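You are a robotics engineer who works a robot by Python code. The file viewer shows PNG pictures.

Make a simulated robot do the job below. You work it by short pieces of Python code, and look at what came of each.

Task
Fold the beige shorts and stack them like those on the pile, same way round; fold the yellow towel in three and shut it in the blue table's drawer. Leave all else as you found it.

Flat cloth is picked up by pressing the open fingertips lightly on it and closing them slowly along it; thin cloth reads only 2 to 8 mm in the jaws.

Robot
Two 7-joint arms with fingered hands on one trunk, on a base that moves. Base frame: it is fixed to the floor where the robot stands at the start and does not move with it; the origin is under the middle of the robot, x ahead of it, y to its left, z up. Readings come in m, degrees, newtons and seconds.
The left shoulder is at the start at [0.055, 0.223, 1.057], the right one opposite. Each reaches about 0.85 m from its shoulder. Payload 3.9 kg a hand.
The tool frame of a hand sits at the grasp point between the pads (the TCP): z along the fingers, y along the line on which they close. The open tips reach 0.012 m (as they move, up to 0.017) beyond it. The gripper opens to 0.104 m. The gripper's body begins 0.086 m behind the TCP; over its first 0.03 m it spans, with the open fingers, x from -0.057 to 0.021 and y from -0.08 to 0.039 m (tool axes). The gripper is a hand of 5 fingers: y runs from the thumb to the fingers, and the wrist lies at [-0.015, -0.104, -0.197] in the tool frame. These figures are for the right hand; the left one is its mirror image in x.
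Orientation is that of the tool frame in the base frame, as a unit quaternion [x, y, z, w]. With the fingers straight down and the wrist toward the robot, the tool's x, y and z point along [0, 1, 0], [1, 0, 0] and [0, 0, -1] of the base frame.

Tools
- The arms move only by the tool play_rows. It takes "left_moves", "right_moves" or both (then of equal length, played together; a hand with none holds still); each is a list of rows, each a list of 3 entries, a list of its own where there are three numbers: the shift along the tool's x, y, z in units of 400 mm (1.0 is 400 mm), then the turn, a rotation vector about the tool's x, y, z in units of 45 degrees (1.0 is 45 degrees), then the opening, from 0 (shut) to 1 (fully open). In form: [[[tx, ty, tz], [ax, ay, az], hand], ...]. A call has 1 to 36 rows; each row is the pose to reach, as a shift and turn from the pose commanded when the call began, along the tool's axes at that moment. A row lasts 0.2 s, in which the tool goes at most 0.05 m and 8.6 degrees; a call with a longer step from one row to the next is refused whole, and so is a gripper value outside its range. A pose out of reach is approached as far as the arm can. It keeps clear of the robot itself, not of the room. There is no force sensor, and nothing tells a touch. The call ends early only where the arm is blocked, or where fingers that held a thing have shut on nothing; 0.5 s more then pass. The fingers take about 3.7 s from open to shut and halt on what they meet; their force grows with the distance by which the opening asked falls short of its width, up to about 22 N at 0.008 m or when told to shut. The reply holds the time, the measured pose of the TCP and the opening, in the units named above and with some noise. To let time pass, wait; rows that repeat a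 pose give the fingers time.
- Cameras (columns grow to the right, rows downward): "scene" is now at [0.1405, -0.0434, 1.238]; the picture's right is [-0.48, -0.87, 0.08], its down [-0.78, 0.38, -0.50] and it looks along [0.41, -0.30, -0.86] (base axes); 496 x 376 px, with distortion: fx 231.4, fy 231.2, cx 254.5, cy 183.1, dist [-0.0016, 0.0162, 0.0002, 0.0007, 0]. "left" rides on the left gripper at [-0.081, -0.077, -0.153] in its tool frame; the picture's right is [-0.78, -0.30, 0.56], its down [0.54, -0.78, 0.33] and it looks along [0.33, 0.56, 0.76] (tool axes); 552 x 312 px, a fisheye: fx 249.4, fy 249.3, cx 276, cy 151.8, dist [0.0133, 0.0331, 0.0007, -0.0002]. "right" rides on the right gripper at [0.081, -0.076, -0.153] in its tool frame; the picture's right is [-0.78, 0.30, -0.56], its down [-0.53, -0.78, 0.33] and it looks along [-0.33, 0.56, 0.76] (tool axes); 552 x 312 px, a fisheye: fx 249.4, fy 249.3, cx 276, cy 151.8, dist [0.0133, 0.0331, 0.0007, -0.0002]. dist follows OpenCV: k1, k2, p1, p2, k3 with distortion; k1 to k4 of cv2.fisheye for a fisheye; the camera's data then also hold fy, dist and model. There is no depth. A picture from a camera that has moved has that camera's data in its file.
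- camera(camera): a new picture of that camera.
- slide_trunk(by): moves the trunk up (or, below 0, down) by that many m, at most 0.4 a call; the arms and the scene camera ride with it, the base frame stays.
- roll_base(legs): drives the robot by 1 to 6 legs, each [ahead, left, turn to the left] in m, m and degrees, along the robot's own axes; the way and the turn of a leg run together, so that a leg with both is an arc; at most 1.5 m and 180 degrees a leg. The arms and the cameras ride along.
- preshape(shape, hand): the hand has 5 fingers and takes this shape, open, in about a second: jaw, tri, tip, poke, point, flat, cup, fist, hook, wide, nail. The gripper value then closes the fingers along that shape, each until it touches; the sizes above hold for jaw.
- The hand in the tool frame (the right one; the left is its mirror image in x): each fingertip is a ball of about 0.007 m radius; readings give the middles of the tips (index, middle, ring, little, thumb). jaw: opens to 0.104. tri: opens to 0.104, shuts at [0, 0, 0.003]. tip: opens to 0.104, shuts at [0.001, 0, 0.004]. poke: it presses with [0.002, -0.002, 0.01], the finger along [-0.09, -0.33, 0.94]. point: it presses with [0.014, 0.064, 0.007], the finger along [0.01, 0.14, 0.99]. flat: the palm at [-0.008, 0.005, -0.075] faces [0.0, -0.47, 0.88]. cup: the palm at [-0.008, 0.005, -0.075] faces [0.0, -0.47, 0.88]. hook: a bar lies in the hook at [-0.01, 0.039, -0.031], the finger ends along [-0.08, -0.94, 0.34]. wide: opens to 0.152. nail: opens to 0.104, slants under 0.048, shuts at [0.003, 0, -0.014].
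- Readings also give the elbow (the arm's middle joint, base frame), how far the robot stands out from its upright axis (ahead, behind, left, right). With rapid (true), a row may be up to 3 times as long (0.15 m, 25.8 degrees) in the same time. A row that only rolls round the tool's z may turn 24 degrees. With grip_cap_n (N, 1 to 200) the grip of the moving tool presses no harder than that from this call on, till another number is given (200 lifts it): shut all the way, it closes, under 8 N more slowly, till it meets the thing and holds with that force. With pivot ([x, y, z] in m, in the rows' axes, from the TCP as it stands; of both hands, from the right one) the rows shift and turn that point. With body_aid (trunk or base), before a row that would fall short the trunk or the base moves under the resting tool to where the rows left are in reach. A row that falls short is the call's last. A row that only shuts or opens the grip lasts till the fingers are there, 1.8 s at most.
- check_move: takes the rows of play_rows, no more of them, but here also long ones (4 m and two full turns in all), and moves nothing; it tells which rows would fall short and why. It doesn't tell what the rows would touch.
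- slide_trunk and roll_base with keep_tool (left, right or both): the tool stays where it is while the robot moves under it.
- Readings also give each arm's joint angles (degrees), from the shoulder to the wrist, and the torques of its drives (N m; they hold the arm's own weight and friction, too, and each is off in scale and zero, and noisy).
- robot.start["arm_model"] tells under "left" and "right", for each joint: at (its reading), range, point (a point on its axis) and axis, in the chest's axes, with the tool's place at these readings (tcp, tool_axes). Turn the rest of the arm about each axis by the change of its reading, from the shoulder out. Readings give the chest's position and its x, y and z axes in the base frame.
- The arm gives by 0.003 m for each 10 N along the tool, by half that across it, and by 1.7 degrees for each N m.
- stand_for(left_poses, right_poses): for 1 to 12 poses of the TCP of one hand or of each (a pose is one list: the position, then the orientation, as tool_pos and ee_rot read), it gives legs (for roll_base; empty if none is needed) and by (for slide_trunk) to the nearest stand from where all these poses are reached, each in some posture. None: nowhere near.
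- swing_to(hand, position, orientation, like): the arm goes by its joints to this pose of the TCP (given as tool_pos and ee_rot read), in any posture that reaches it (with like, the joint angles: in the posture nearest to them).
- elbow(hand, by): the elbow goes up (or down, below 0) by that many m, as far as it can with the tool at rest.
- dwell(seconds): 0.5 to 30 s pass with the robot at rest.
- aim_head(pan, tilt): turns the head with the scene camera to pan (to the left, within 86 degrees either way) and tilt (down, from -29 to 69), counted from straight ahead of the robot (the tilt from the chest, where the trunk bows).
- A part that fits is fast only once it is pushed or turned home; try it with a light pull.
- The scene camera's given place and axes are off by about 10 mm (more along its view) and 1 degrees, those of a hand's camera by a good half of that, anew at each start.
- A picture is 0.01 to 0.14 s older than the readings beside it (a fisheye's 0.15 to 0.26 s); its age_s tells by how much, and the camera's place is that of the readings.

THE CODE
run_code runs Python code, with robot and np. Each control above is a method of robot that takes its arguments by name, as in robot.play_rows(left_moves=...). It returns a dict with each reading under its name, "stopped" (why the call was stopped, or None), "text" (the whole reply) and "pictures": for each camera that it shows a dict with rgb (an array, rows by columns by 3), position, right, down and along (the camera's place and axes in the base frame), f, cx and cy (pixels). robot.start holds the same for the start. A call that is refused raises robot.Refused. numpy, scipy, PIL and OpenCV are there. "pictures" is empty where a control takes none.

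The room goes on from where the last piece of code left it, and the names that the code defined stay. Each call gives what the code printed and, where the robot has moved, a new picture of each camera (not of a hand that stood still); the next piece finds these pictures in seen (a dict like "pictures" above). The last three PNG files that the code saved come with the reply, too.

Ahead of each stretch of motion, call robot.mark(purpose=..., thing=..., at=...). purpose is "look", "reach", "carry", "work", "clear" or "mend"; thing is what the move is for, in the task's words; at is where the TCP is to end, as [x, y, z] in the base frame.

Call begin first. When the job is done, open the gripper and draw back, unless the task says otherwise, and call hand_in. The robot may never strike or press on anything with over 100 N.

Request:
begin()

```text
The code runs in /workdir/runs/start0.
time: 0.0
left_tool_pos: [0.5589, 0.0187, 0.9142]
left_ee_rot: [0.708, 0.706, -0.001, -0.001]
left_opening: 0.1037
left_shape: jaw
left_fingertips: [[-0.0061, 0.058, 0.0031], [0.0112, 0.0595, 0.0035], [0.0274, 0.0604, 0.0011], [0.0433, 0.0574, -0.0191], [-0.0005, -0.0588, 0.0022]]
left_joint angles: [73.5, 8.1, -46.2, 98.0, 26.7, -110.3, 50.9]
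left_joint torques: [19.63, -0.79, 6.58, 2.16, -0.61, 0.4, 0.01]
left_elbow: [0.356, 0.255, 0.928]
right_tool_pos: [0.3606, -0.39, 0.837]
right_ee_rot: [0.707, 0.707, 0.0, -0.001]
right_opening: 0.1037
right_shape: jaw
right_fingertips: [[0.0068, 0.0571, 0.0035], [-0.0112, 0.0587, 0.0037], [-0.0275, 0.0593, 0.0], [-0.0429, 0.057, -0.0193], [0.0006, -0.0591, 0.0022]]
right_joint angles: [15.8, 125.7, -35.7, 136.8, 47.5, -21.9, 74.2]
right_joint torques: [4.03, 11.27, 3.52, -1.45, -0.26, 0.22, -0.06]
right_elbow: [0.05, -0.496, 1.239]
trunk travel left (down, up): [-0.181, 0.211]
robot x, y, heading: [0.0011, 0.0002, -0.2]
stands out: [0.64, 0.42, 0.32, 0.58]
chest position: [0.0172, -0.0018, 1.0627]
chest axes: [[0.9872, 0.0003, -0.1595], [0.0, 1.0, 0.0017], [0.1595, -0.0017, 0.9872]]
head pan, tilt: [-29.2, 51.9]
at 0 s; pictures: scene, right, left
```

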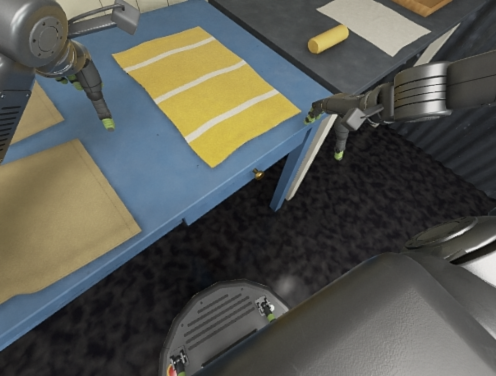

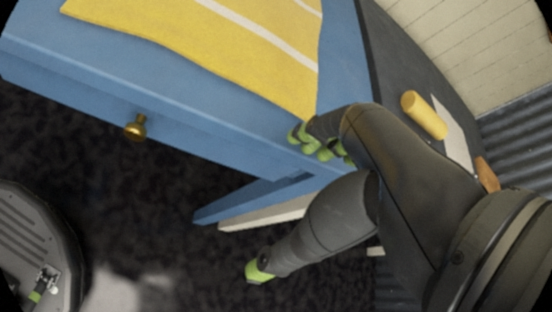

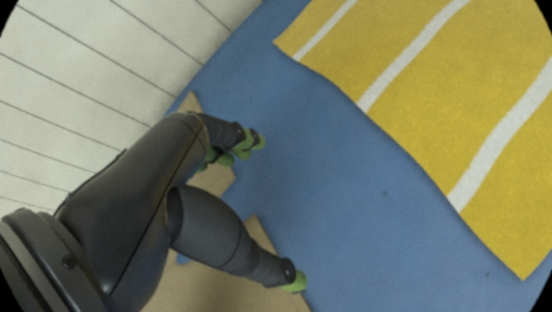

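```python
import cv2, json
from PIL import Image
s=robot.start
for k,v in s.items():
    if k=='pictures':
        for c,p in v.items():
            print(c,{kk:(vv if kk!='rgb' else vv.shape) for kk,vv in p.items()})
    else: print(k,v)
S0=s['pictures']
def save(name,rgb,k=2):
    Image.fromarray(cv2.resize(np.asarray(rgb),None,fx=k,fy=k,interpolation=cv2.INTER_CUBIC)).save(name)
save('s0.png',S0['scene']['rgb'],3)
print([m for m in dir(robot) if not m.startswith('_')])
```

```text
stopped None
text time: 0.0
left_tool_pos: [0.5589, 0.0187, 0.9142]
left_ee_rot: [0.708, 0.706, -0.001, -0.001]
left_opening: 0.1037
left_shape: jaw
left_fingertips: [[-0.0061, 0.058, 0.0031], [0.0112, 0.0595, 0.0035], [0.0274, 0.0604, 0.0011], [0.0433, 0.0574, -0.0191], [-0.0005, -0.0588, 0.0022]]
left_joint angles: [73.5, 8.1, -46.2, 98.0, 26.7, -110.3, 50.9]
left_joint torques: [19.63, -0.79, 6.58, 2.16, -0.61, 0.4, 0.01]
left_elbow: [0.356, 0.255, 0.928]
right_tool_pos: [0.3606, -0.39, 0.837]
right_ee_rot: [0.707, 0.707, 0.0, -0.001]
right_opening: 0.1037
right_shape: jaw
right_fingertips: [[0.0068, 0.0571, 0.0035], [-0.0112, 0.0587, 0.0037], [-0.0275, 0.0593, 0.0], [-0.0429, 0.057, -0.0193], [0.0006, -0.0591, 0.0022]]
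right_joint angles: [15.8, 125.7, -35.7, 136.8, 47.5, -21.9, 74.2]
right_joint torques: [4.03, 11.27, 3.52, -1.45, -0.26, 0.22, -0.06]
right_elbow: [0.05, -0.496, 1.239]
trunk travel left (down, up): [-0.181, 0.211]
robot x, y, heading: [0.0011, 0.0002, -0.2]
stands out: [0.64, 0.42, 0.32, 0.58]
chest position: [0.0172, -0.0018, 1.0627]
chest axes: [[0.9872, 0.0003, -0.1595], [0.0, 1.0, 0.0017], [0.1595, -0.0017, 0.9872]]
head pan, tilt: [-29.2, 51.9]
time 0.0
left_tool_pos [0.5589, 0.0187, 0.9142]
left_ee_rot [0.708, 0.706, -0.001, -0.001]
left_opening 0.1037
left_shape jaw
left_fingertips [[-0.0061, 0.058, 0.0031], [0.0112, 0.0595, 0.0035], [0.0274, 0.0604, 0.0011], [0.0433, 0.0574, -0.0191], [-0.0005, -0.0588, 0.0022]]
left_joint angles [73.5, 8.1, -46.2, 98.0, 26.7, -110.3, 50.9]
left_joint torques [19.63, -0.79, 6.58, 2.16, -0.61, 0.4, 0.01]
left_elbow [0.356, 0.255, 0.928]
right_tool_pos [0.3606, -0.39, 0.837]
right_ee_rot [0.707, 0.707, 0.0, -0.001]
right_opening 0.1037
right_shape jaw
right_fingertips [[0.0068, 0.0571, 0.0035], [-0.0112, 0.0587, 0.0037], [-0.0275, 0.0593, 0.0], [-0.0429, 0.057, -0.0193], [0.0006, -0.0591, 0.0022]]
right_joint angles [15.8, 125.7, -35.7, 136.8, 47.5, -21.9, 74.2]
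right_joint torques [4.03, 11.27, 3.52, -1.45, -0.26, 0.22, -0.06]
right_elbow [0.05, -0.496, 1.239]
trunk travel left (down, up) [-0.181, 0.211]
robot x, y, heading [0.0011, 0.0002, -0.2]
stands out [0.64, 0.42, 0.32, 0.58]
chest position [0.0172, -0.0018, 1.0627]
chest axes [[0.9872, 0.0003, -0.1595], [0.0, 1.0, 0.0017], [0.1595, -0.0017, 0.9872]]
head pan, tilt [-29.2, 51.9]
scene {'position': array([ 0.1405, -0.0434,  1.238 ]), 'right': array([-0.4813, -0.8732,  0.0762]), 'down': array([-0.7765,  0.3844, -0.4992]), 'along': array([ 0.4066, -0.2995, -0.8631]), 'f': 231.4, 'cx': 254.5, 'cy': 183.1, 'fy': 231.2, 'dist': array([-0.0016,  0.0162,  0.0002,  0.0007,  0.    ]), 'model': 'radial', 'age_s': 0.054, 'rgb': (376, 496, 3)}
right {'position': array([ 0.2833, -0.3098,  0.9902]), 'right': array([ 0.2971, -0.7767,  0.5554]), 'down': array([-0.7778, -0.5344, -0.3311]), 'along': array([ 0.5539, -0.3336, -0.7629]), 'f': 249.4, 'cx': 276.0, 'cy': 151.8, 'fy': 249.3, 'dist': array([ 0.0133,  0.0331,  0.0007, -0.0002]), 'model': 'fisheye', 'age_s': 0.237, 'rgb': (312, 552, 3)}
left {'position': array([ 0.4824, -0.0628,  1.0658]), 'right': array([-0.2999, -0.7755, -0.5556]), 'down': array([-0.777 ,  0.5364, -0.3293]), 'along': array([ 0.5534,  0.3329, -0.7635]), 'f': 249.4, 'cx': 276.0, 'cy': 151.8, 'fy': 249.3, 'dist': array([ 0.0133,  0.0331,  0.0007, -0.0002]), 'model': 'fisheye', 'age_s': 0.189, 'rgb': (312, 552, 3)}
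arm_model {'left': {'at': [73.45, 8.1, -46.22, 98.01, 26.71, -110.34, 50.92], 'range': [[-66.0, 170.0], [-23.0, 147.0], [-147.0, 147.0], [2.0, 144.0], [-164.0, 164.0], [-115.0, 115.0], [-172.0, 172.0]], 'point': [[0.0387, 0.1554, 0.0002], [0.0387, 0.2249, 0.0001], [0.132, 0.2387, -0.0275], [0.3556, 0.2566, -0.0793], [0.3906, 0.187, -0.0184], [0.4232, 0.0377, 0.1191], [0.4627, 0.0375, 0.081]], 'axis': [[-0.0003, -1.0, 0.0017], [0.2837, 0.0016, 0.9589], [-0.9494, -0.1402, 0.2811], [-0.1115, -0.6861, -0.7189], [-0.1585, 0.7264, -0.6687], [-0.5406, -0.6306, -0.5569], [-0.7196, 0.0037, 0.6943]], 'slides': [False, False, False, False, False, False, False], 'tcp': [0.5572, 0.0218, -0.0592], 'tool_axes': [[0.0025, 1.0, -0.0028], [0.9876, -0.002, 0.1569], [0.1569, -0.0031, -0.9876]]}, 'right': {'at': [15.78, 125.69, -35.71, 136.8, 47.49, -21.94, 74.16], 'range': [[-66.0, 170.0], [-23.0, 147.0], [-147.0, 147.0], [2.0, 144.0], [-164.0, 164.0], [-115.0, 115.0], [-172.0, 172.0]], 'point': [[0.0386, -0.1517, 0.0007], [0.0386, -0.2212, 0.0009], [0.0229, -0.3009, 0.0562], [0.0045, -0.4938, 0.1805], [0.0872, -0.4752, 0.1296], [0.2393, -0.4017, 0.0124], [0.2789, -0.4018, -0.0257]], 'axis': [[-0.0003, -1.0, 0.0017], [-0.962, -0.0002, -0.2731], [-0.1595, -0.8111, 0.5627], [0.3816, 0.475, 0.7929], [0.7395, 0.3578, -0.5702], [0.6666, -0.2717, 0.6941], [0.7209, -0.0019, -0.6931]], 'slides': [False, False, False, False, False, False, False], 'tcp': [0.3737, -0.3871, -0.1658], 'tool_axes': [[0.0005, 1.0, -0.0023], [0.9873, -0.0001, 0.1586], [0.1586, -0.0023, -0.9873]]}}
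['Refused', 'start']
at 0 s; pictures: s0.png
```

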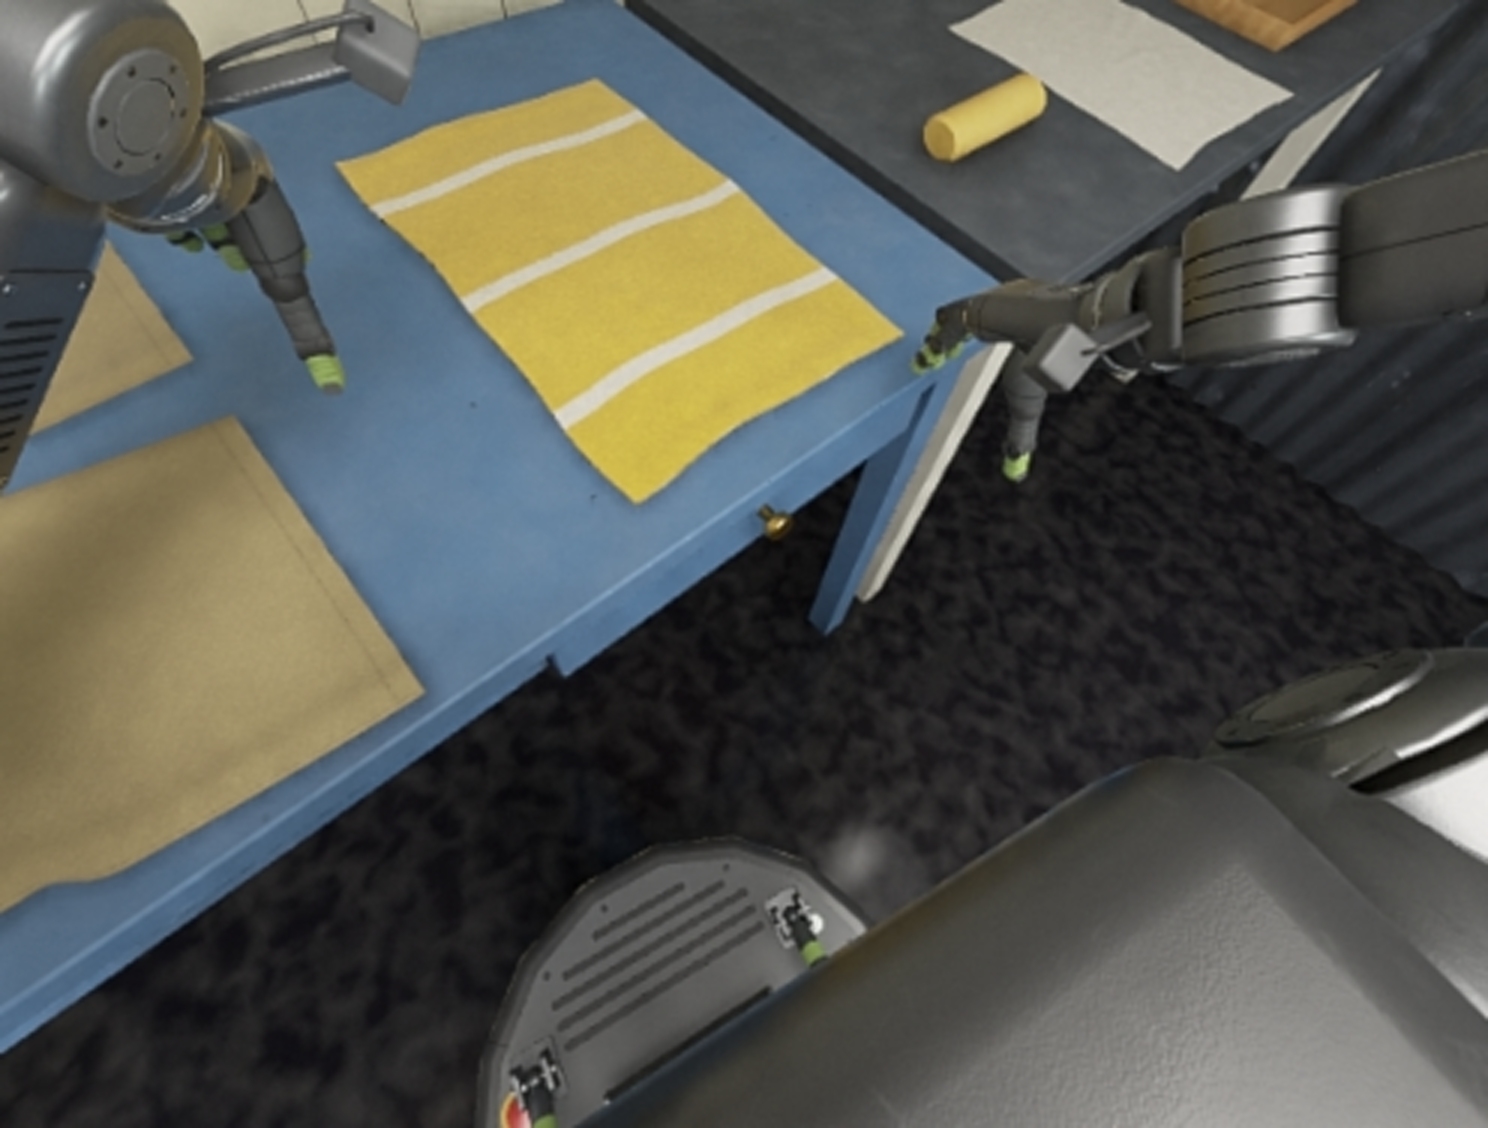

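```python
from scipy.spatial.transform import Rotation as Rot, Slerp
np.set_printoptions(precision=4,suppress=True,linewidth=160)
def K(p): return np.array([[p['f'],0,p['cx']],[0,p.get('fy',p['f']),p['cy']],[0,0,1.]])
def RC(p): return np.array([p['right'],p['down'],p['along']]).T
def ray(p,uv):
    uv=np.array(uv,float).reshape(-1,1,2)
    if p['model']=='fisheye': n=cv2.fisheye.undistortPoints(uv,K(p),np.array(p['dist'],float))
    else: n=cv2.undistortPoints(uv,K(p),np.array(p['dist'],float))
    n=n.reshape(-1,2); d=np.c_[n,np.ones(len(n))]@RC(p).T
    return d/np.linalg.norm(d,axis=1,keepdims=True)
def onz(p,uv,z):
    d=ray(p,uv); o=np.array(p['position']); t=(z-o[2])/d[:,2]
    return o+d*t[:,None]
def proj(p,P):
    P=np.array(P,float).reshape(-1,3); c=(P-np.array(p['position']))@RC(p)
    if p['model']=='fisheye':
        r=np.hypot(c[:,0],c[:,1]); th=np.arctan2(r,c[:,2]); k=p['dist']
        td=th*(1+k[0]*th**2+k[1]*th**4+k[2]*th**6+k[3]*th**8); s=td/np.maximum(r,1e-9)
        return np.c_[p['f']*c[:,0]*s+p['cx'],p['fy']*c[:,1]*s+p['cy']]
    z=np.where(c[:,2]>0.02,c[:,2],np.nan)
    x=c[:,0]/z;y=c[:,1]/z;r2=x*x+y*y;k=p['dist']
    rad=1+k[0]*r2+k[1]*r2*r2+k[4]*r2**3
    xd=x*rad+2*k[2]*x*y+k[3]*(r2+2*x*x); yd=y*rad+k[2]*(r2+2*y*y)+2*k[3]*x*y
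    return np.c_[p['f']*xd+p['cx'],p['fy']*yd+p['cy']]
def tri(obs):
    A=np.zeros((3,3));b=np.zeros(3);L=[]
    for p,uv in obs:
        d=ray(p,uv)[0];o=np.array(p['position']);M=np.eye(3)-np.outer(d,d);A+=M;b+=M@o;L.append((M,o))
    X=np.linalg.solve(A,b)
    return X,[float(np.linalg.norm(M@(X-o))) for M,o in L]
def ortho(p,z,xr,yr,res=0.001,grid=0.05):
    xs=np.arange(xr[1],xr[0],-res); ys=np.arange(yr[1],yr[0],-res)
    Y,X=np.meshgrid(ys,xs); uv=proj(p,np.c_[X.ravel(),Y.ravel(),np.full(X.size,z)])
    uv=np.nan_to_num(uv,nan=-10).astype(np.float32)
    im=cv2.remap(np.ascontiguousarray(p['rgb']),uv[:,0].reshape(X.shape),uv[:,1].reshape(X.shape),cv2.INTER_CUBIC)
    if grid:
        ov=im.copy()
        for x in np.arange(np.ceil(xr[0]/grid)*grid,xr[1],grid):
            r=int(round((xr[1]-x)/res)); cv2.line(ov,(0,r),(im.shape[1],r),(255,255,255),1)
        for y in np.arange(np.ceil(yr[0]/grid)*grid,yr[1],grid):
            c=int(round((yr[1]-y)/res)); cv2.line(ov,(c,0),(c,im.shape[0]),(255,255,255),1)
        im=cv2.addWeighted(ov,0.25,im,0.75,0)
        for x in np.arange(np.ceil(xr[0]/grid)*grid,xr[1],grid):
            r=int(round((xr[1]-x)/res)); cv2.putText(im,'%.2f'%x,(2,r-2),0,0.4,(255,60,60),1)
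        for y in np.arange(np.ceil(yr[0]/grid)*grid,yr[1],grid):
            c=int(round((yr[1]-y)/res)); cv2.putText(im,'%.2f'%y,(c+2,12),0,0.4,(255,60,60),1)
    return im
save('r0.png',S0['right']['rgb'],3);save('l0.png',S0['left']['rgb'],3)
def u3(x,y,k=3): return [(x+0.5)/k-0.5,(y+0.5)/k-0.5]
sc,rr,ll=S0['scene'],S0['right'],S0['left']
print(tri([(sc,u3(638,503)),(ll,[523,280]),(rr,[60,13])]))
print(tri([(sc,u3(336,163)),(ll,[273,42])]))
print(tri([(sc,u3(903,335)),(rr,[311,123])]))
print(tri([(sc,u3(775,523)),(rr,[135,131])]))
```

```text
(array([ 0.4135, -0.1293,  0.8029]), [0.00801009320082904, 0.008509275486363379, 0.007612301356918163])
(array([ 0.747 , -0.0338,  0.8964]), [0.004074835028258486, 0.004074835028258283])
(array([ 0.5006, -0.4304,  0.7858]), [0.00014006284553499243, 0.00014006284553480747])
(array([ 0.4082, -0.2531,  0.6995]), [0.006491175032977927, 0.006491175032977825])
at 0 s; pictures: r0.png, l0.png
```

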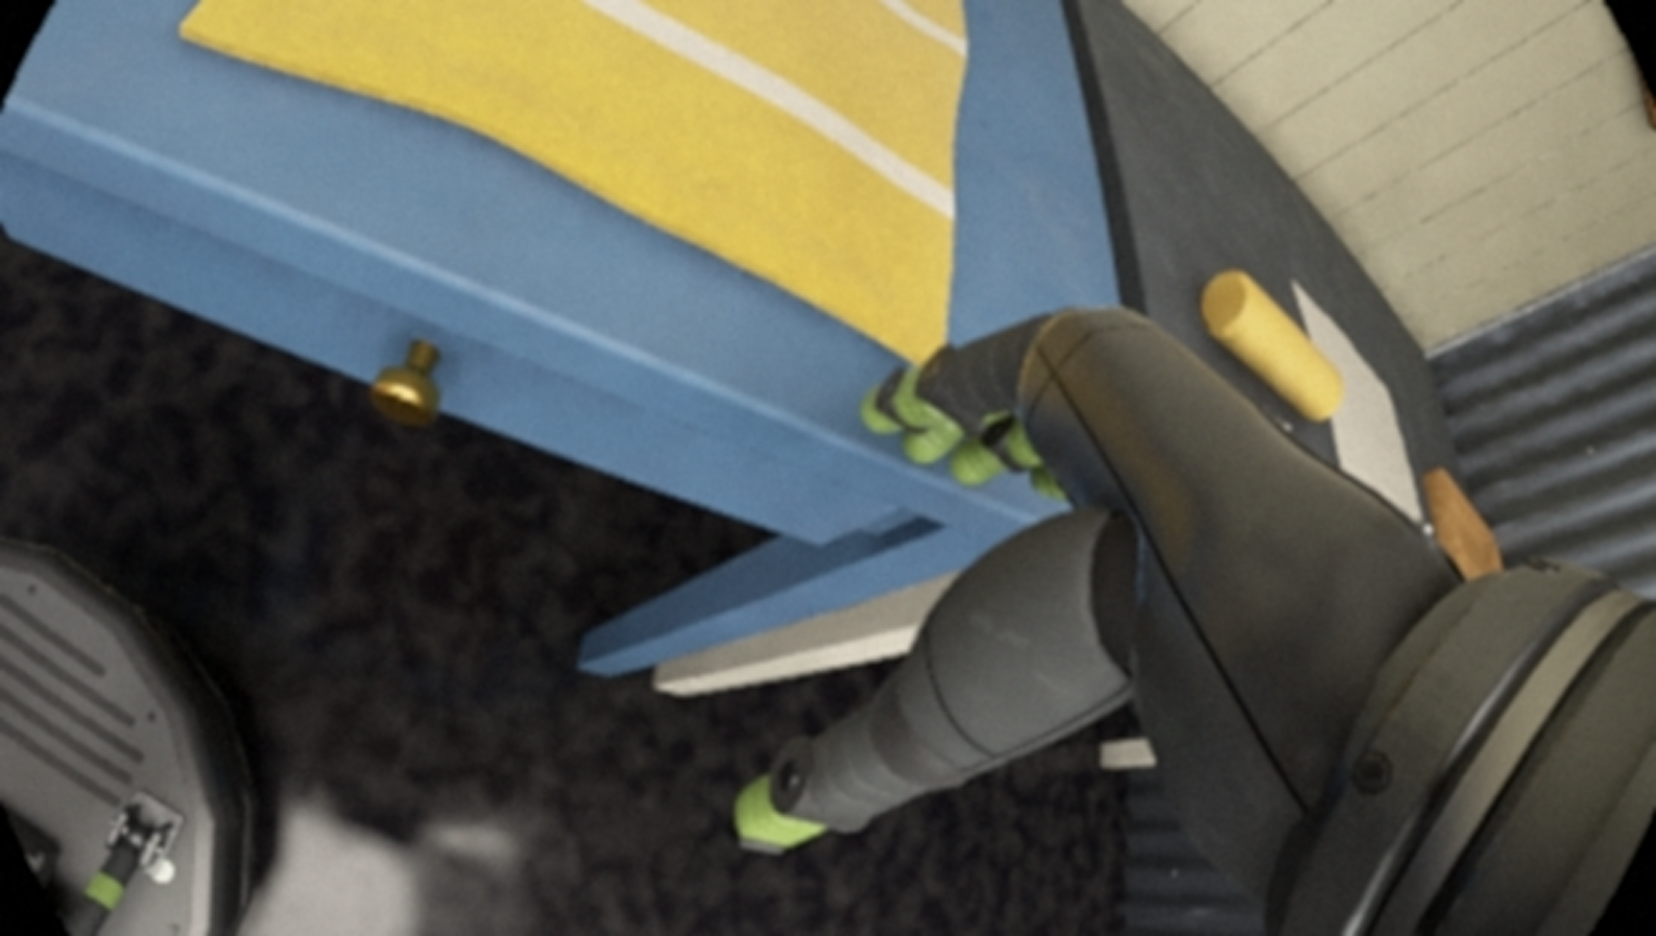

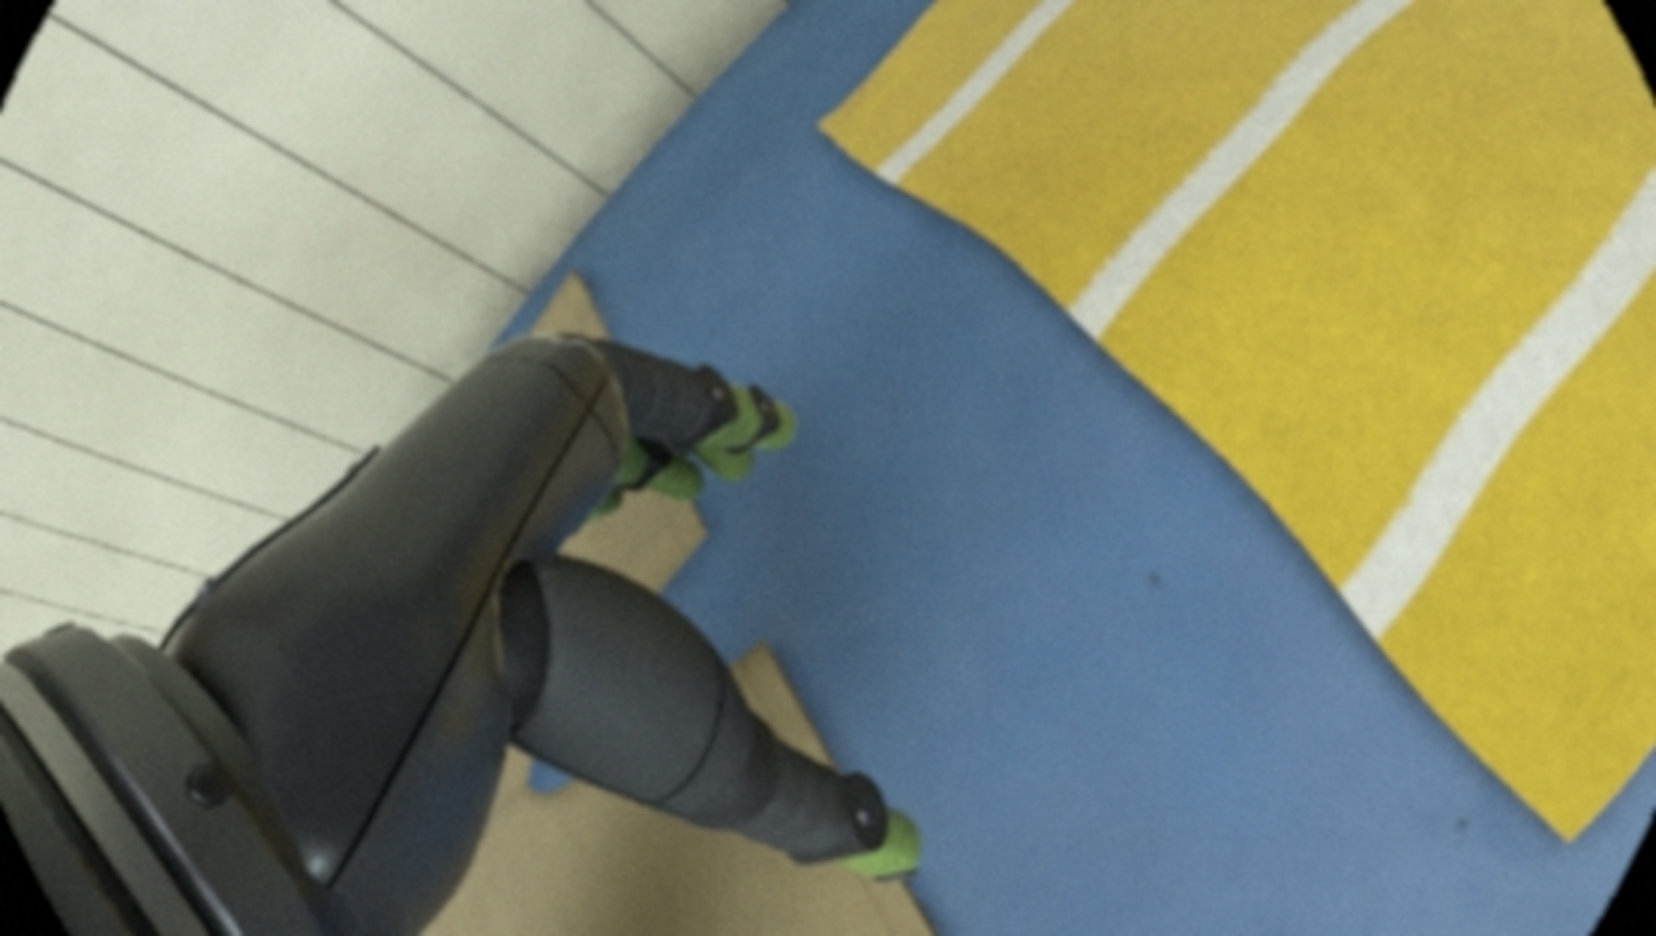

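```python
robot.mark(purpose="look",thing="beige shorts and the pile",at=[0.559,0.019,0.914])
r=robot.aim_head(pan=38,tilt=40)
print(r['text'])
S1=r['pictures']; print(S1.keys())
p=S1['scene'] if 'scene' in S1 else robot.camera(camera='scene')['pictures']['scene']
P1=p
save('s1.png',p['rgb'],3)
```

```text
time: 1.8
left_tool_pos: [0.559, 0.0182, 0.914]
left_ee_rot: [0.708, 0.706, -0.001, -0.002]
left_opening: 0.1037
left_shape: jaw
left_fingertips: [[-0.0061, 0.058, 0.0031], [0.0112, 0.0595, 0.0035], [0.0274, 0.0604, 0.0011], [0.0433, 0.0574, -0.0191], [-0.0005, -0.0588, 0.0022]]
left_joint angles: [73.5, 8.0, -46.3, 97.9, 26.7, -110.4, 50.9]
left_joint torques: [19.7, -1.3, 6.74, 1.98, -0.64, 0.39, -0.04]
left_elbow: [0.356, 0.254, 0.928]
right_tool_pos: [0.3607, -0.3902, 0.8372]
right_ee_rot: [0.707, 0.707, -0.001, -0.002]
right_opening: 0.1037
right_shape: jaw
right_fingertips: [[0.0068, 0.0571, 0.0035], [-0.0112, 0.0587, 0.0037], [-0.0275, 0.0593, 0.0], [-0.0429, 0.057, -0.0193], [0.0006, -0.0591, 0.0022]]
right_joint angles: [15.6, 125.8, -35.6, 136.7, 47.7, -21.7, 74.1]
right_joint torques: [3.96, 10.87, 3.26, -1.48, -0.24, 0.19, -0.05]
right_elbow: [0.051, -0.495, 1.24]
trunk travel left (down, up): [-0.181, 0.211]
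robot x, y, heading: [0.0011, 0.0002, -0.2]
stands out: [0.64, 0.42, 0.32, 0.57]
chest position: [0.0172, -0.0018, 1.0627]
chest axes: [[0.9872, 0.0003, -0.1595], [0.0, 1.0, 0.0017], [0.1595, -0.0017, 0.9872]]
head pan, tilt: [38.0, 40.1]
dict_keys([])
at 2 s; pictures: scene, s1.png
```

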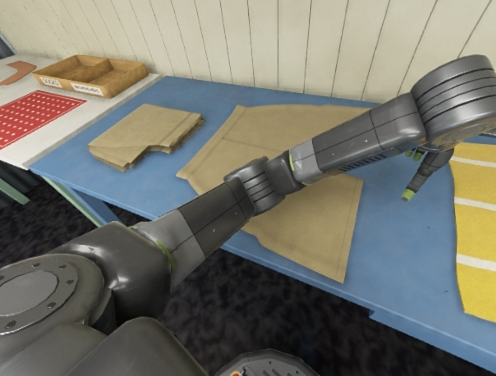

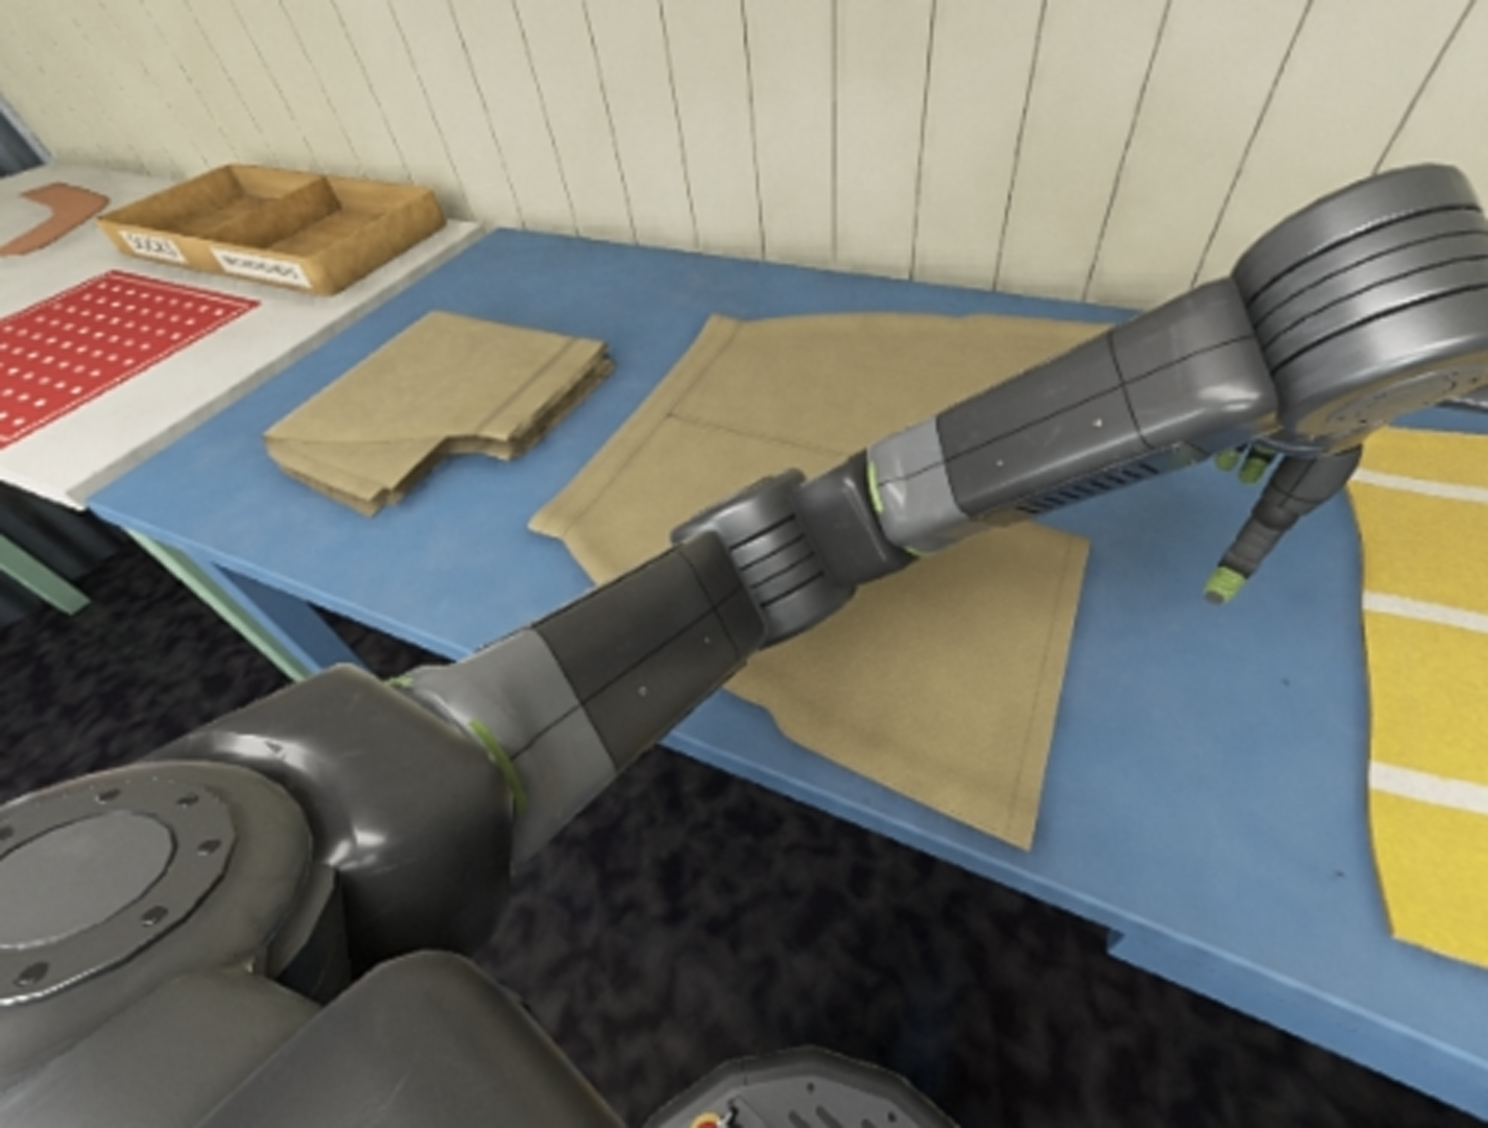

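```python
print({k:v for k,v in P1.items() if k!='rgb'})
pts={'spot1':[(sc,u3(473,404)),(ll,u3(1155,580)),(P1,u3(1285,682))],
'spot2':[(sc,u3(594,497)),(ll,u3(1462,825)),(P1,u3(1339,874))],
'tNL':[(sc,u3(638,503)),(ll,u3(1569,843)),(rr,u3(180,37)),(P1,u3(1393,937))],
'sh1':[(sc,u3(233,416)),(ll,u3(767,642)),(P1,u3(1089,541))],
'sh2':[(sc,u3(193,360)),(ll,u3(708,532))],
'st1':[(sc,u3(560,422)),(ll,u3(1360,612)),(P1,u3(1370,774))],
'st2':[(sc,u3(468,305)),(ll,u3(1085,325)),(P1,u3(1364,602))],
'tFL':[(sc,u3(336,163)),(ll,u3(818,125))],
'st1r':[(sc,u3(830,273)),(rr,u3(953,204))],
'st2r':[(sc,u3(736,185)),(rr,u3(966,48))],
}
for k,v in pts.items(): print(k,tri(v))
im=ortho(P1,0.78,(0.25,1.15),(-0.2,1.3),res=0.001)
Image.fromarray(im).save('o1.png')
im=ortho(sc,0.78,(0.25,1.15),(-0.8,0.4),res=0.001)
Image.fromarray(im).save('o0.png')
```

```text
{'position': array([0.1458, 0.0573, 1.2563]), 'right': array([ 0.6076, -0.788 , -0.0995]), 'down': array([-0.6228, -0.3949, -0.6754]), 'along': array([ 0.4929,  0.4723, -0.7307]), 'f': 231.4, 'cx': 254.5, 'cy': 183.1, 'fy': 231.2, 'dist': array([-0.0016,  0.0162,  0.0002,  0.0007,  0.    ]), 'model': 'radial', 'age_s': 0.043}
spot1 (array([ 0.5506, -0.0442,  0.8082]), [0.009932115237242654, 0.0039675176444524405, 0.010962039379140356])
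spot2 (array([ 0.431 , -0.0942,  0.8089]), [0.008996614282306541, 0.003023699671771916, 0.010706074048297124])
tNL (array([ 0.4146, -0.1247,  0.7989]), [0.010219021794720125, 0.009306213342460061, 0.00762857975904658, 0.01070271506117264])
sh1 (array([0.61  , 0.1136, 0.8077]), [0.010375415867309588, 0.0046537013315665725, 0.009152939235877362])
sh2 (array([0.6619, 0.1147, 0.8278]), [0.0036357876301652586, 0.0036357876301653753])
st1 (array([ 0.504 , -0.0971,  0.8122]), [0.008913781168434637, 0.003761017255067258, 0.011038312828570455])
st2 (array([ 0.6523, -0.0727,  0.8112]), [0.011585432946921869, 0.004063037477619038, 0.011684313364670292])
tFL (array([ 0.7565, -0.0332,  0.8913]), [0.0036289098179755172, 0.003628909817975366])
st1r (array([ 0.5988, -0.4093,  0.7918]), [0.0015411686659661673, 0.0015411686659660814])
st2r (array([ 0.7456, -0.3807,  0.8005]), [0.0003557369839464741, 0.00035573698394634616])
at 2 s; pictures: o1.png, o0.png
```

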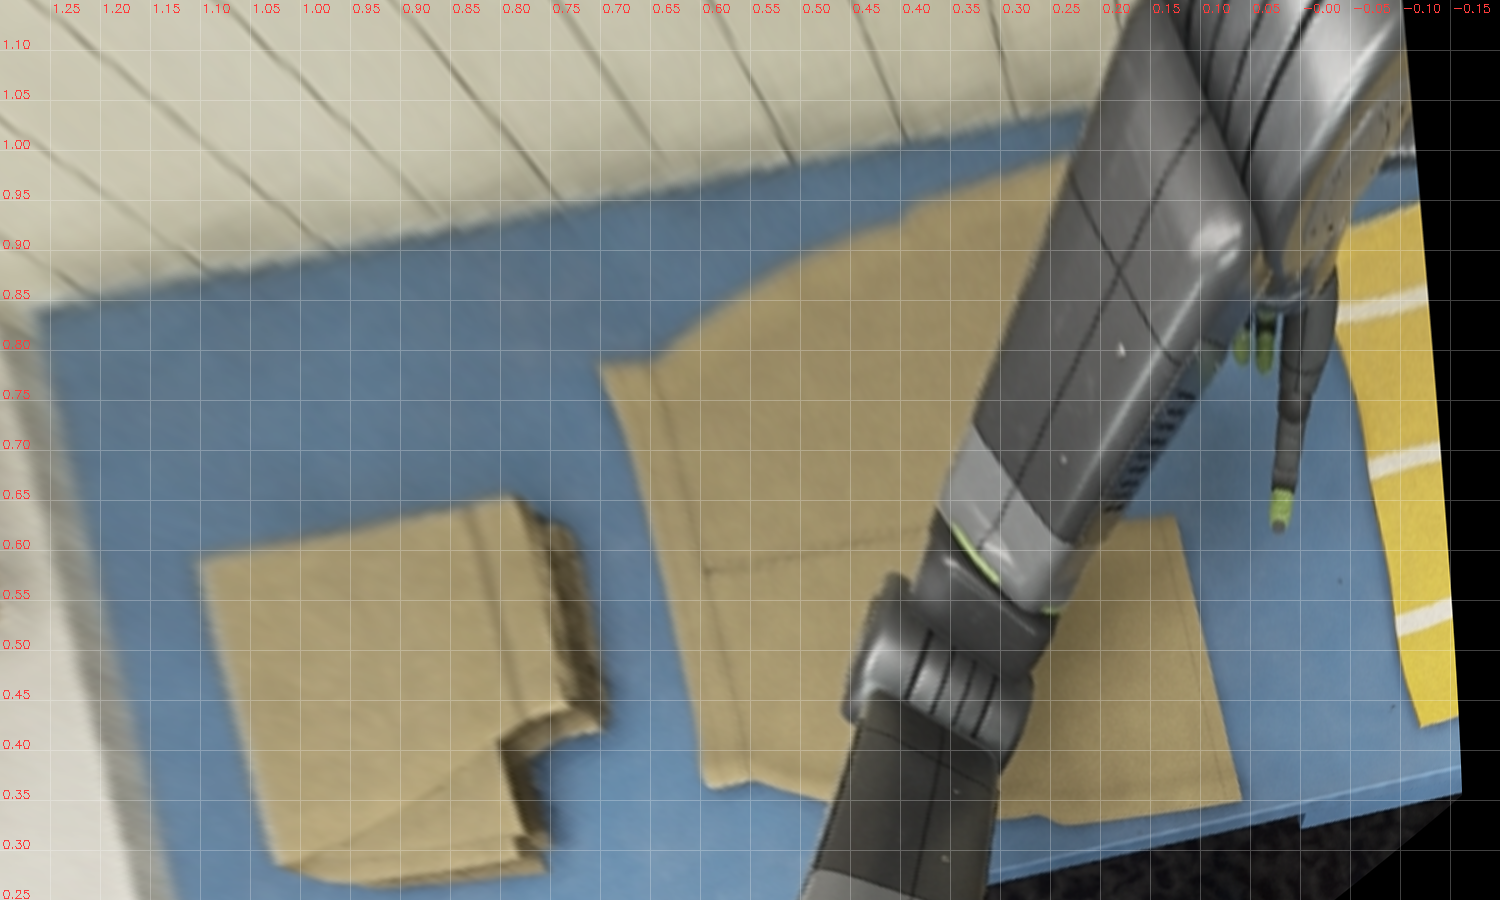

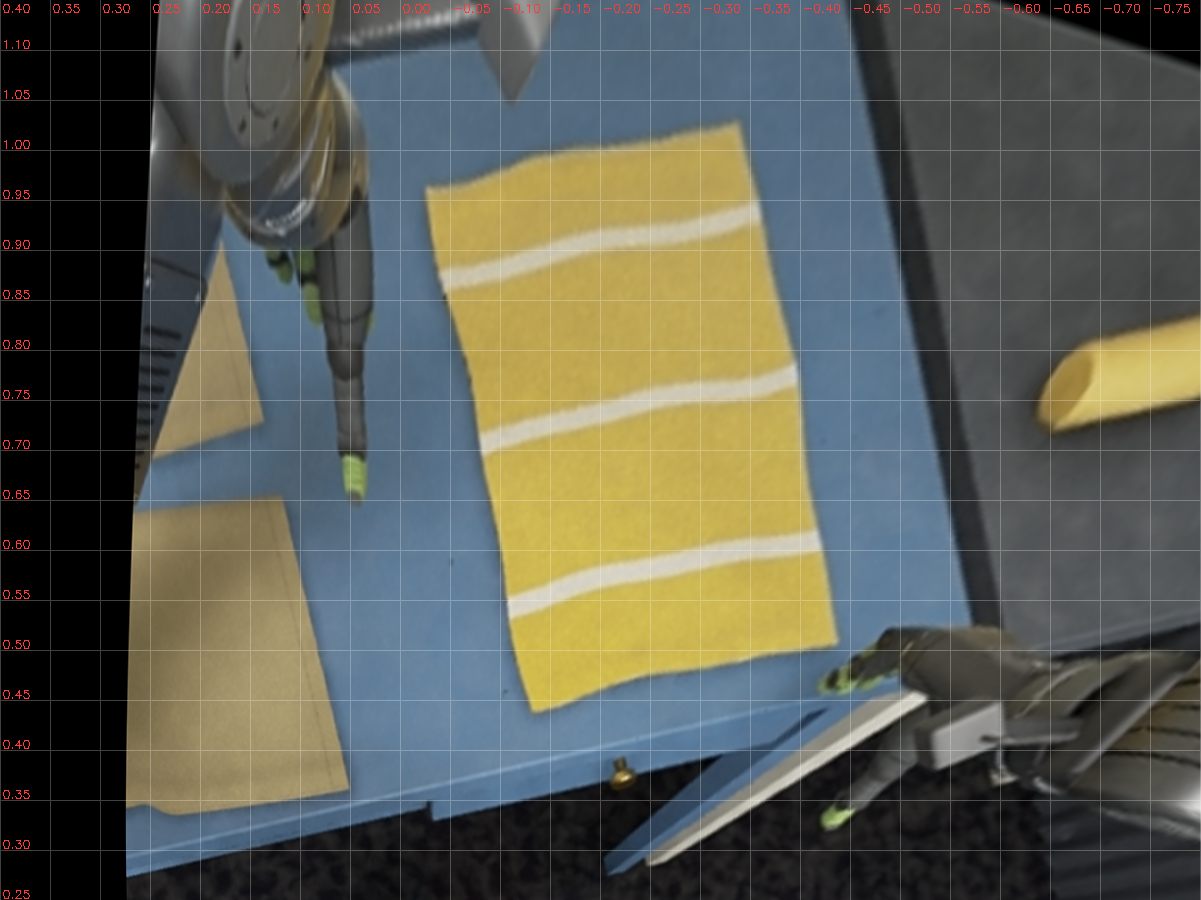

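```python
def shot(cam,n=6):
    acc=None
    for i in range(n):
        r=robot.camera(camera=cam); p=r['pictures'][cam]
        acc=p['rgb'].astype(float) if acc is None else acc+p['rgb']
    p=dict(p); p['rgb']=np.clip(acc/n+0.5,0,255).astype(np.uint8); p['cam']=cam
    p['state']={k:v for k,v in r.items() if k not in('pictures','text')}
    return p
P1=shot('scene',8); L1=shot('left',8); R1=shot('right',8)
print(P1['state'])
def crop(p,x0,y0,x1,y1,k,name,gain=1.0):
    im=p['rgb'][y0:y1,x0:x1]
    im=cv2.resize(im,None,fx=k,fy=k,interpolation=cv2.INTER_CUBIC)
    if gain!=1.0:
        m=im.mean(); im=np.clip((im-m)*gain+m,0,255).astype(np.uint8)
    Image.fromarray(im).save(name)
crop(P1,75,90,220,185,10,'c1.png',1.5)
crop(P1,165,90,380,295,6,'c2.png',1.5)
```

```text
{'stopped': None, 'taken': ''}
at 2 s; pictures: c1.png, c2.png
```

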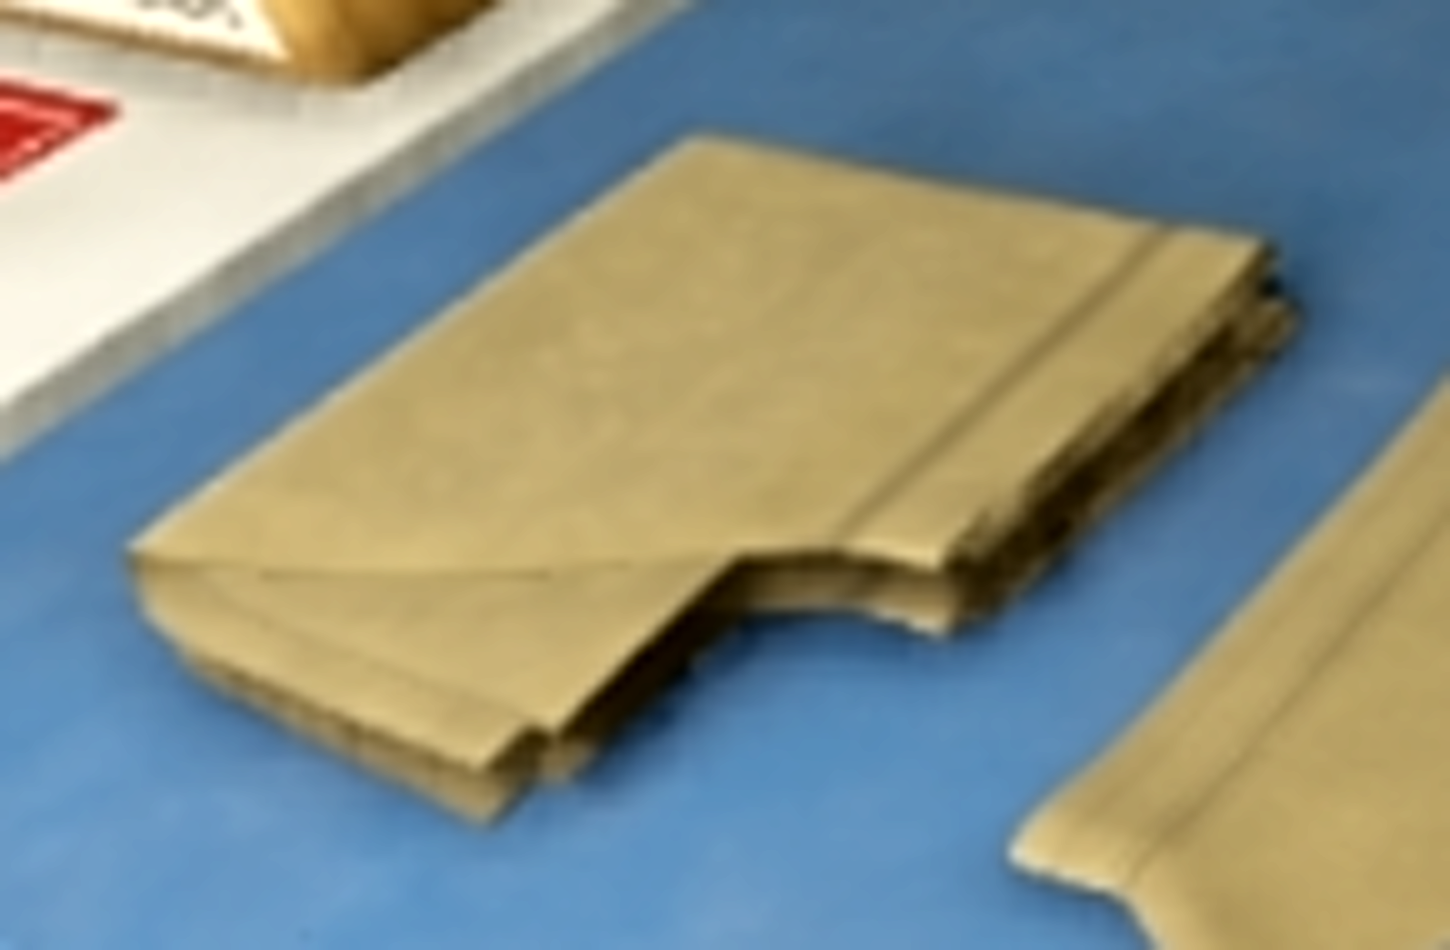

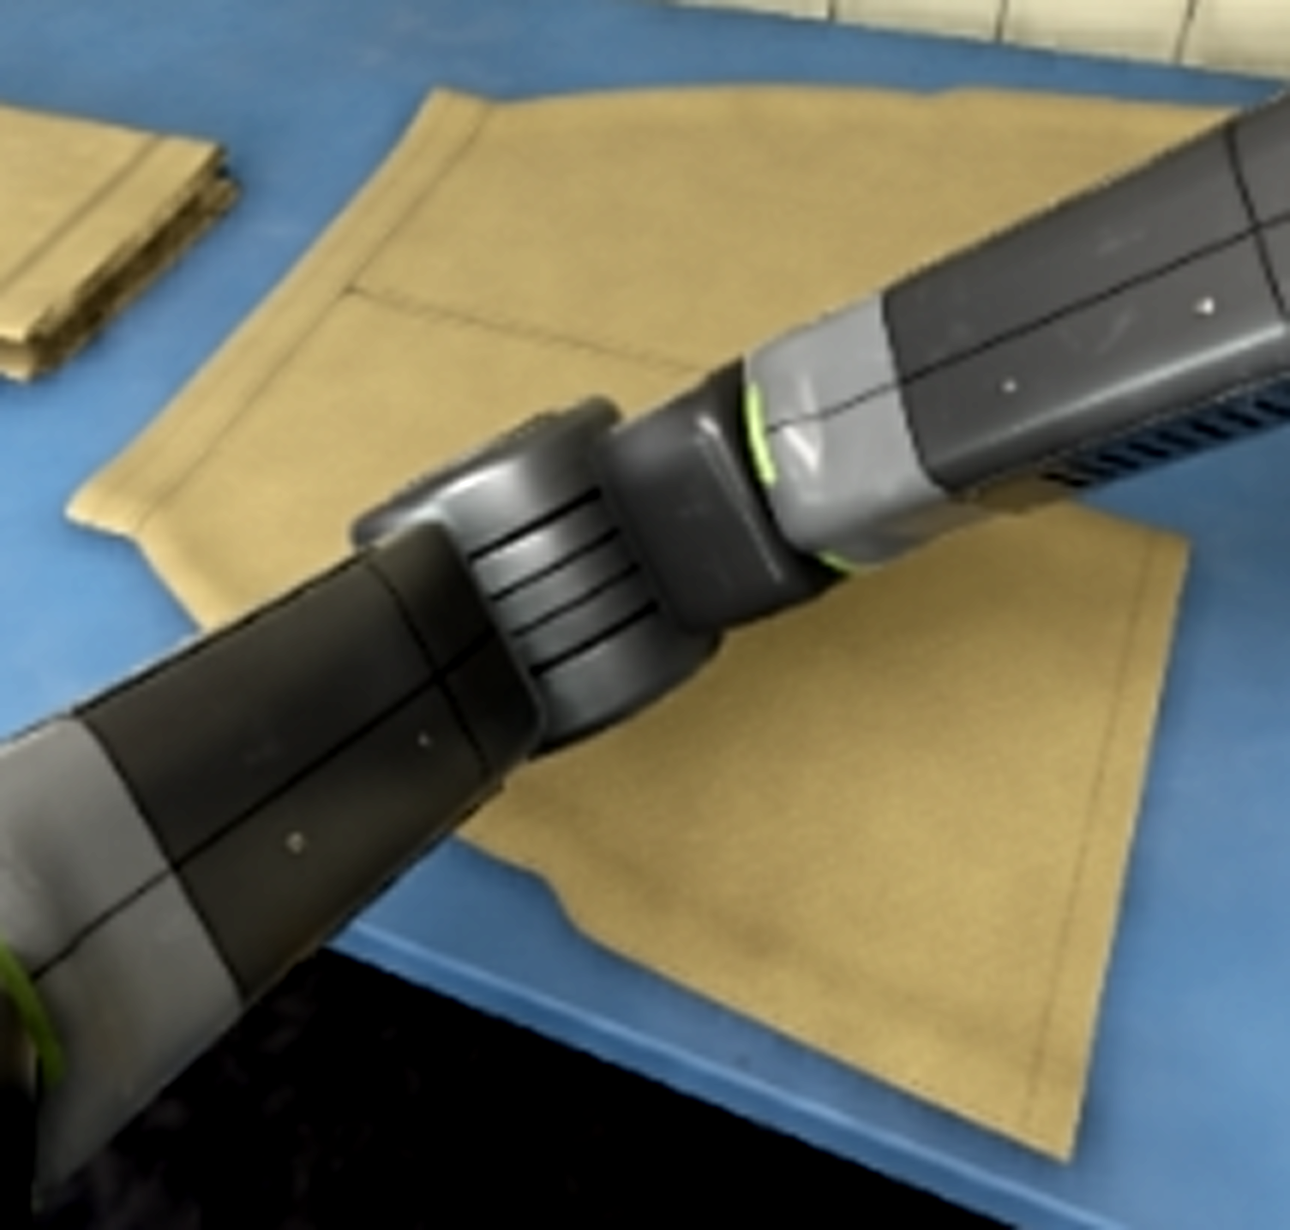

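```python
st=robot.start
def tips(st,h):
    R=Rot.from_quat(st[h+'_ee_rot']).as_matrix()
    return np.array(st[h+'_tool_pos'])+np.array(st[h+'_fingertips'])@R.T
def tile(p,c,half=14,k=12,marks=None,rad=None):
    x0=int(round(c[0]))-half;y0=int(round(c[1]))-half
    pad=np.pad(p['rgb'],((60,60),(60,60),(0,0)))
    im=cv2.resize(pad[y0+60:y0+60+2*half,x0+60:x0+60+2*half],None,fx=k,fy=k,interpolation=cv2.INTER_CUBIC)
    if marks is not None:
        for i,m in enumerate(marks):
            q=(int((m[0]-x0+0.5)*k),int((m[1]-y0+0.5)*k))
            cv2.drawMarker(im,q,(255,0,0),cv2.MARKER_CROSS,8,1)
            if rad is not None: cv2.circle(im,q,int(rad[i]*k),(255,0,0),1)
    cv2.putText(im,'%d,%d'%(x0,y0),(2,12),0,0.45,(255,255,255),1)
    return im
T=[]
for p,h in [(sc,'left'),(sc,'right'),(P1,'left'),(L1,'left'),(R1,'right')]:
    t=tips(st,h); uv=proj(p,t); rad=0.007*p['f']/np.linalg.norm(t-p['position'],axis=1)
    print(h,uv)
    T.append(np.vstack([tile(p,uv[4],20,8,uv,rad),tile(p,uv[1],20,8,uv,rad)]))
Image.fromarray(np.hstack(T)).save('t.png')
```

```text
left [[101.3788  89.5601]
 [ 91.7293  91.5013]
 [ 81.7001  92.2894]
 [ 65.6906  86.0886]
 [111.8733 130.5684]]
right [[308.9157 124.0666]
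 [314.3914 121.4434]
 [319.9547 118.1821]
 [328.1329 110.9583]
 [341.3702 157.7005]]
left [[433.398  161.8427]
 [423.4882 158.5805]
 [415.0824 154.7505]
 [409.9389 145.2899]
 [414.2265 198.578 ]]
left [[260.9649 137.0753]
 [246.3901 146.6351]
 [231.7877 154.4879]
 [204.7736 159.2482]
 [300.8783 272.1651]]
right [[286.9269 136.4996]
 [302.3666 146.3059]
 [317.995  153.9981]
 [344.0426 158.1332]
 [247.2036 270.3771]]
at 2 s; pictures: t.png
```

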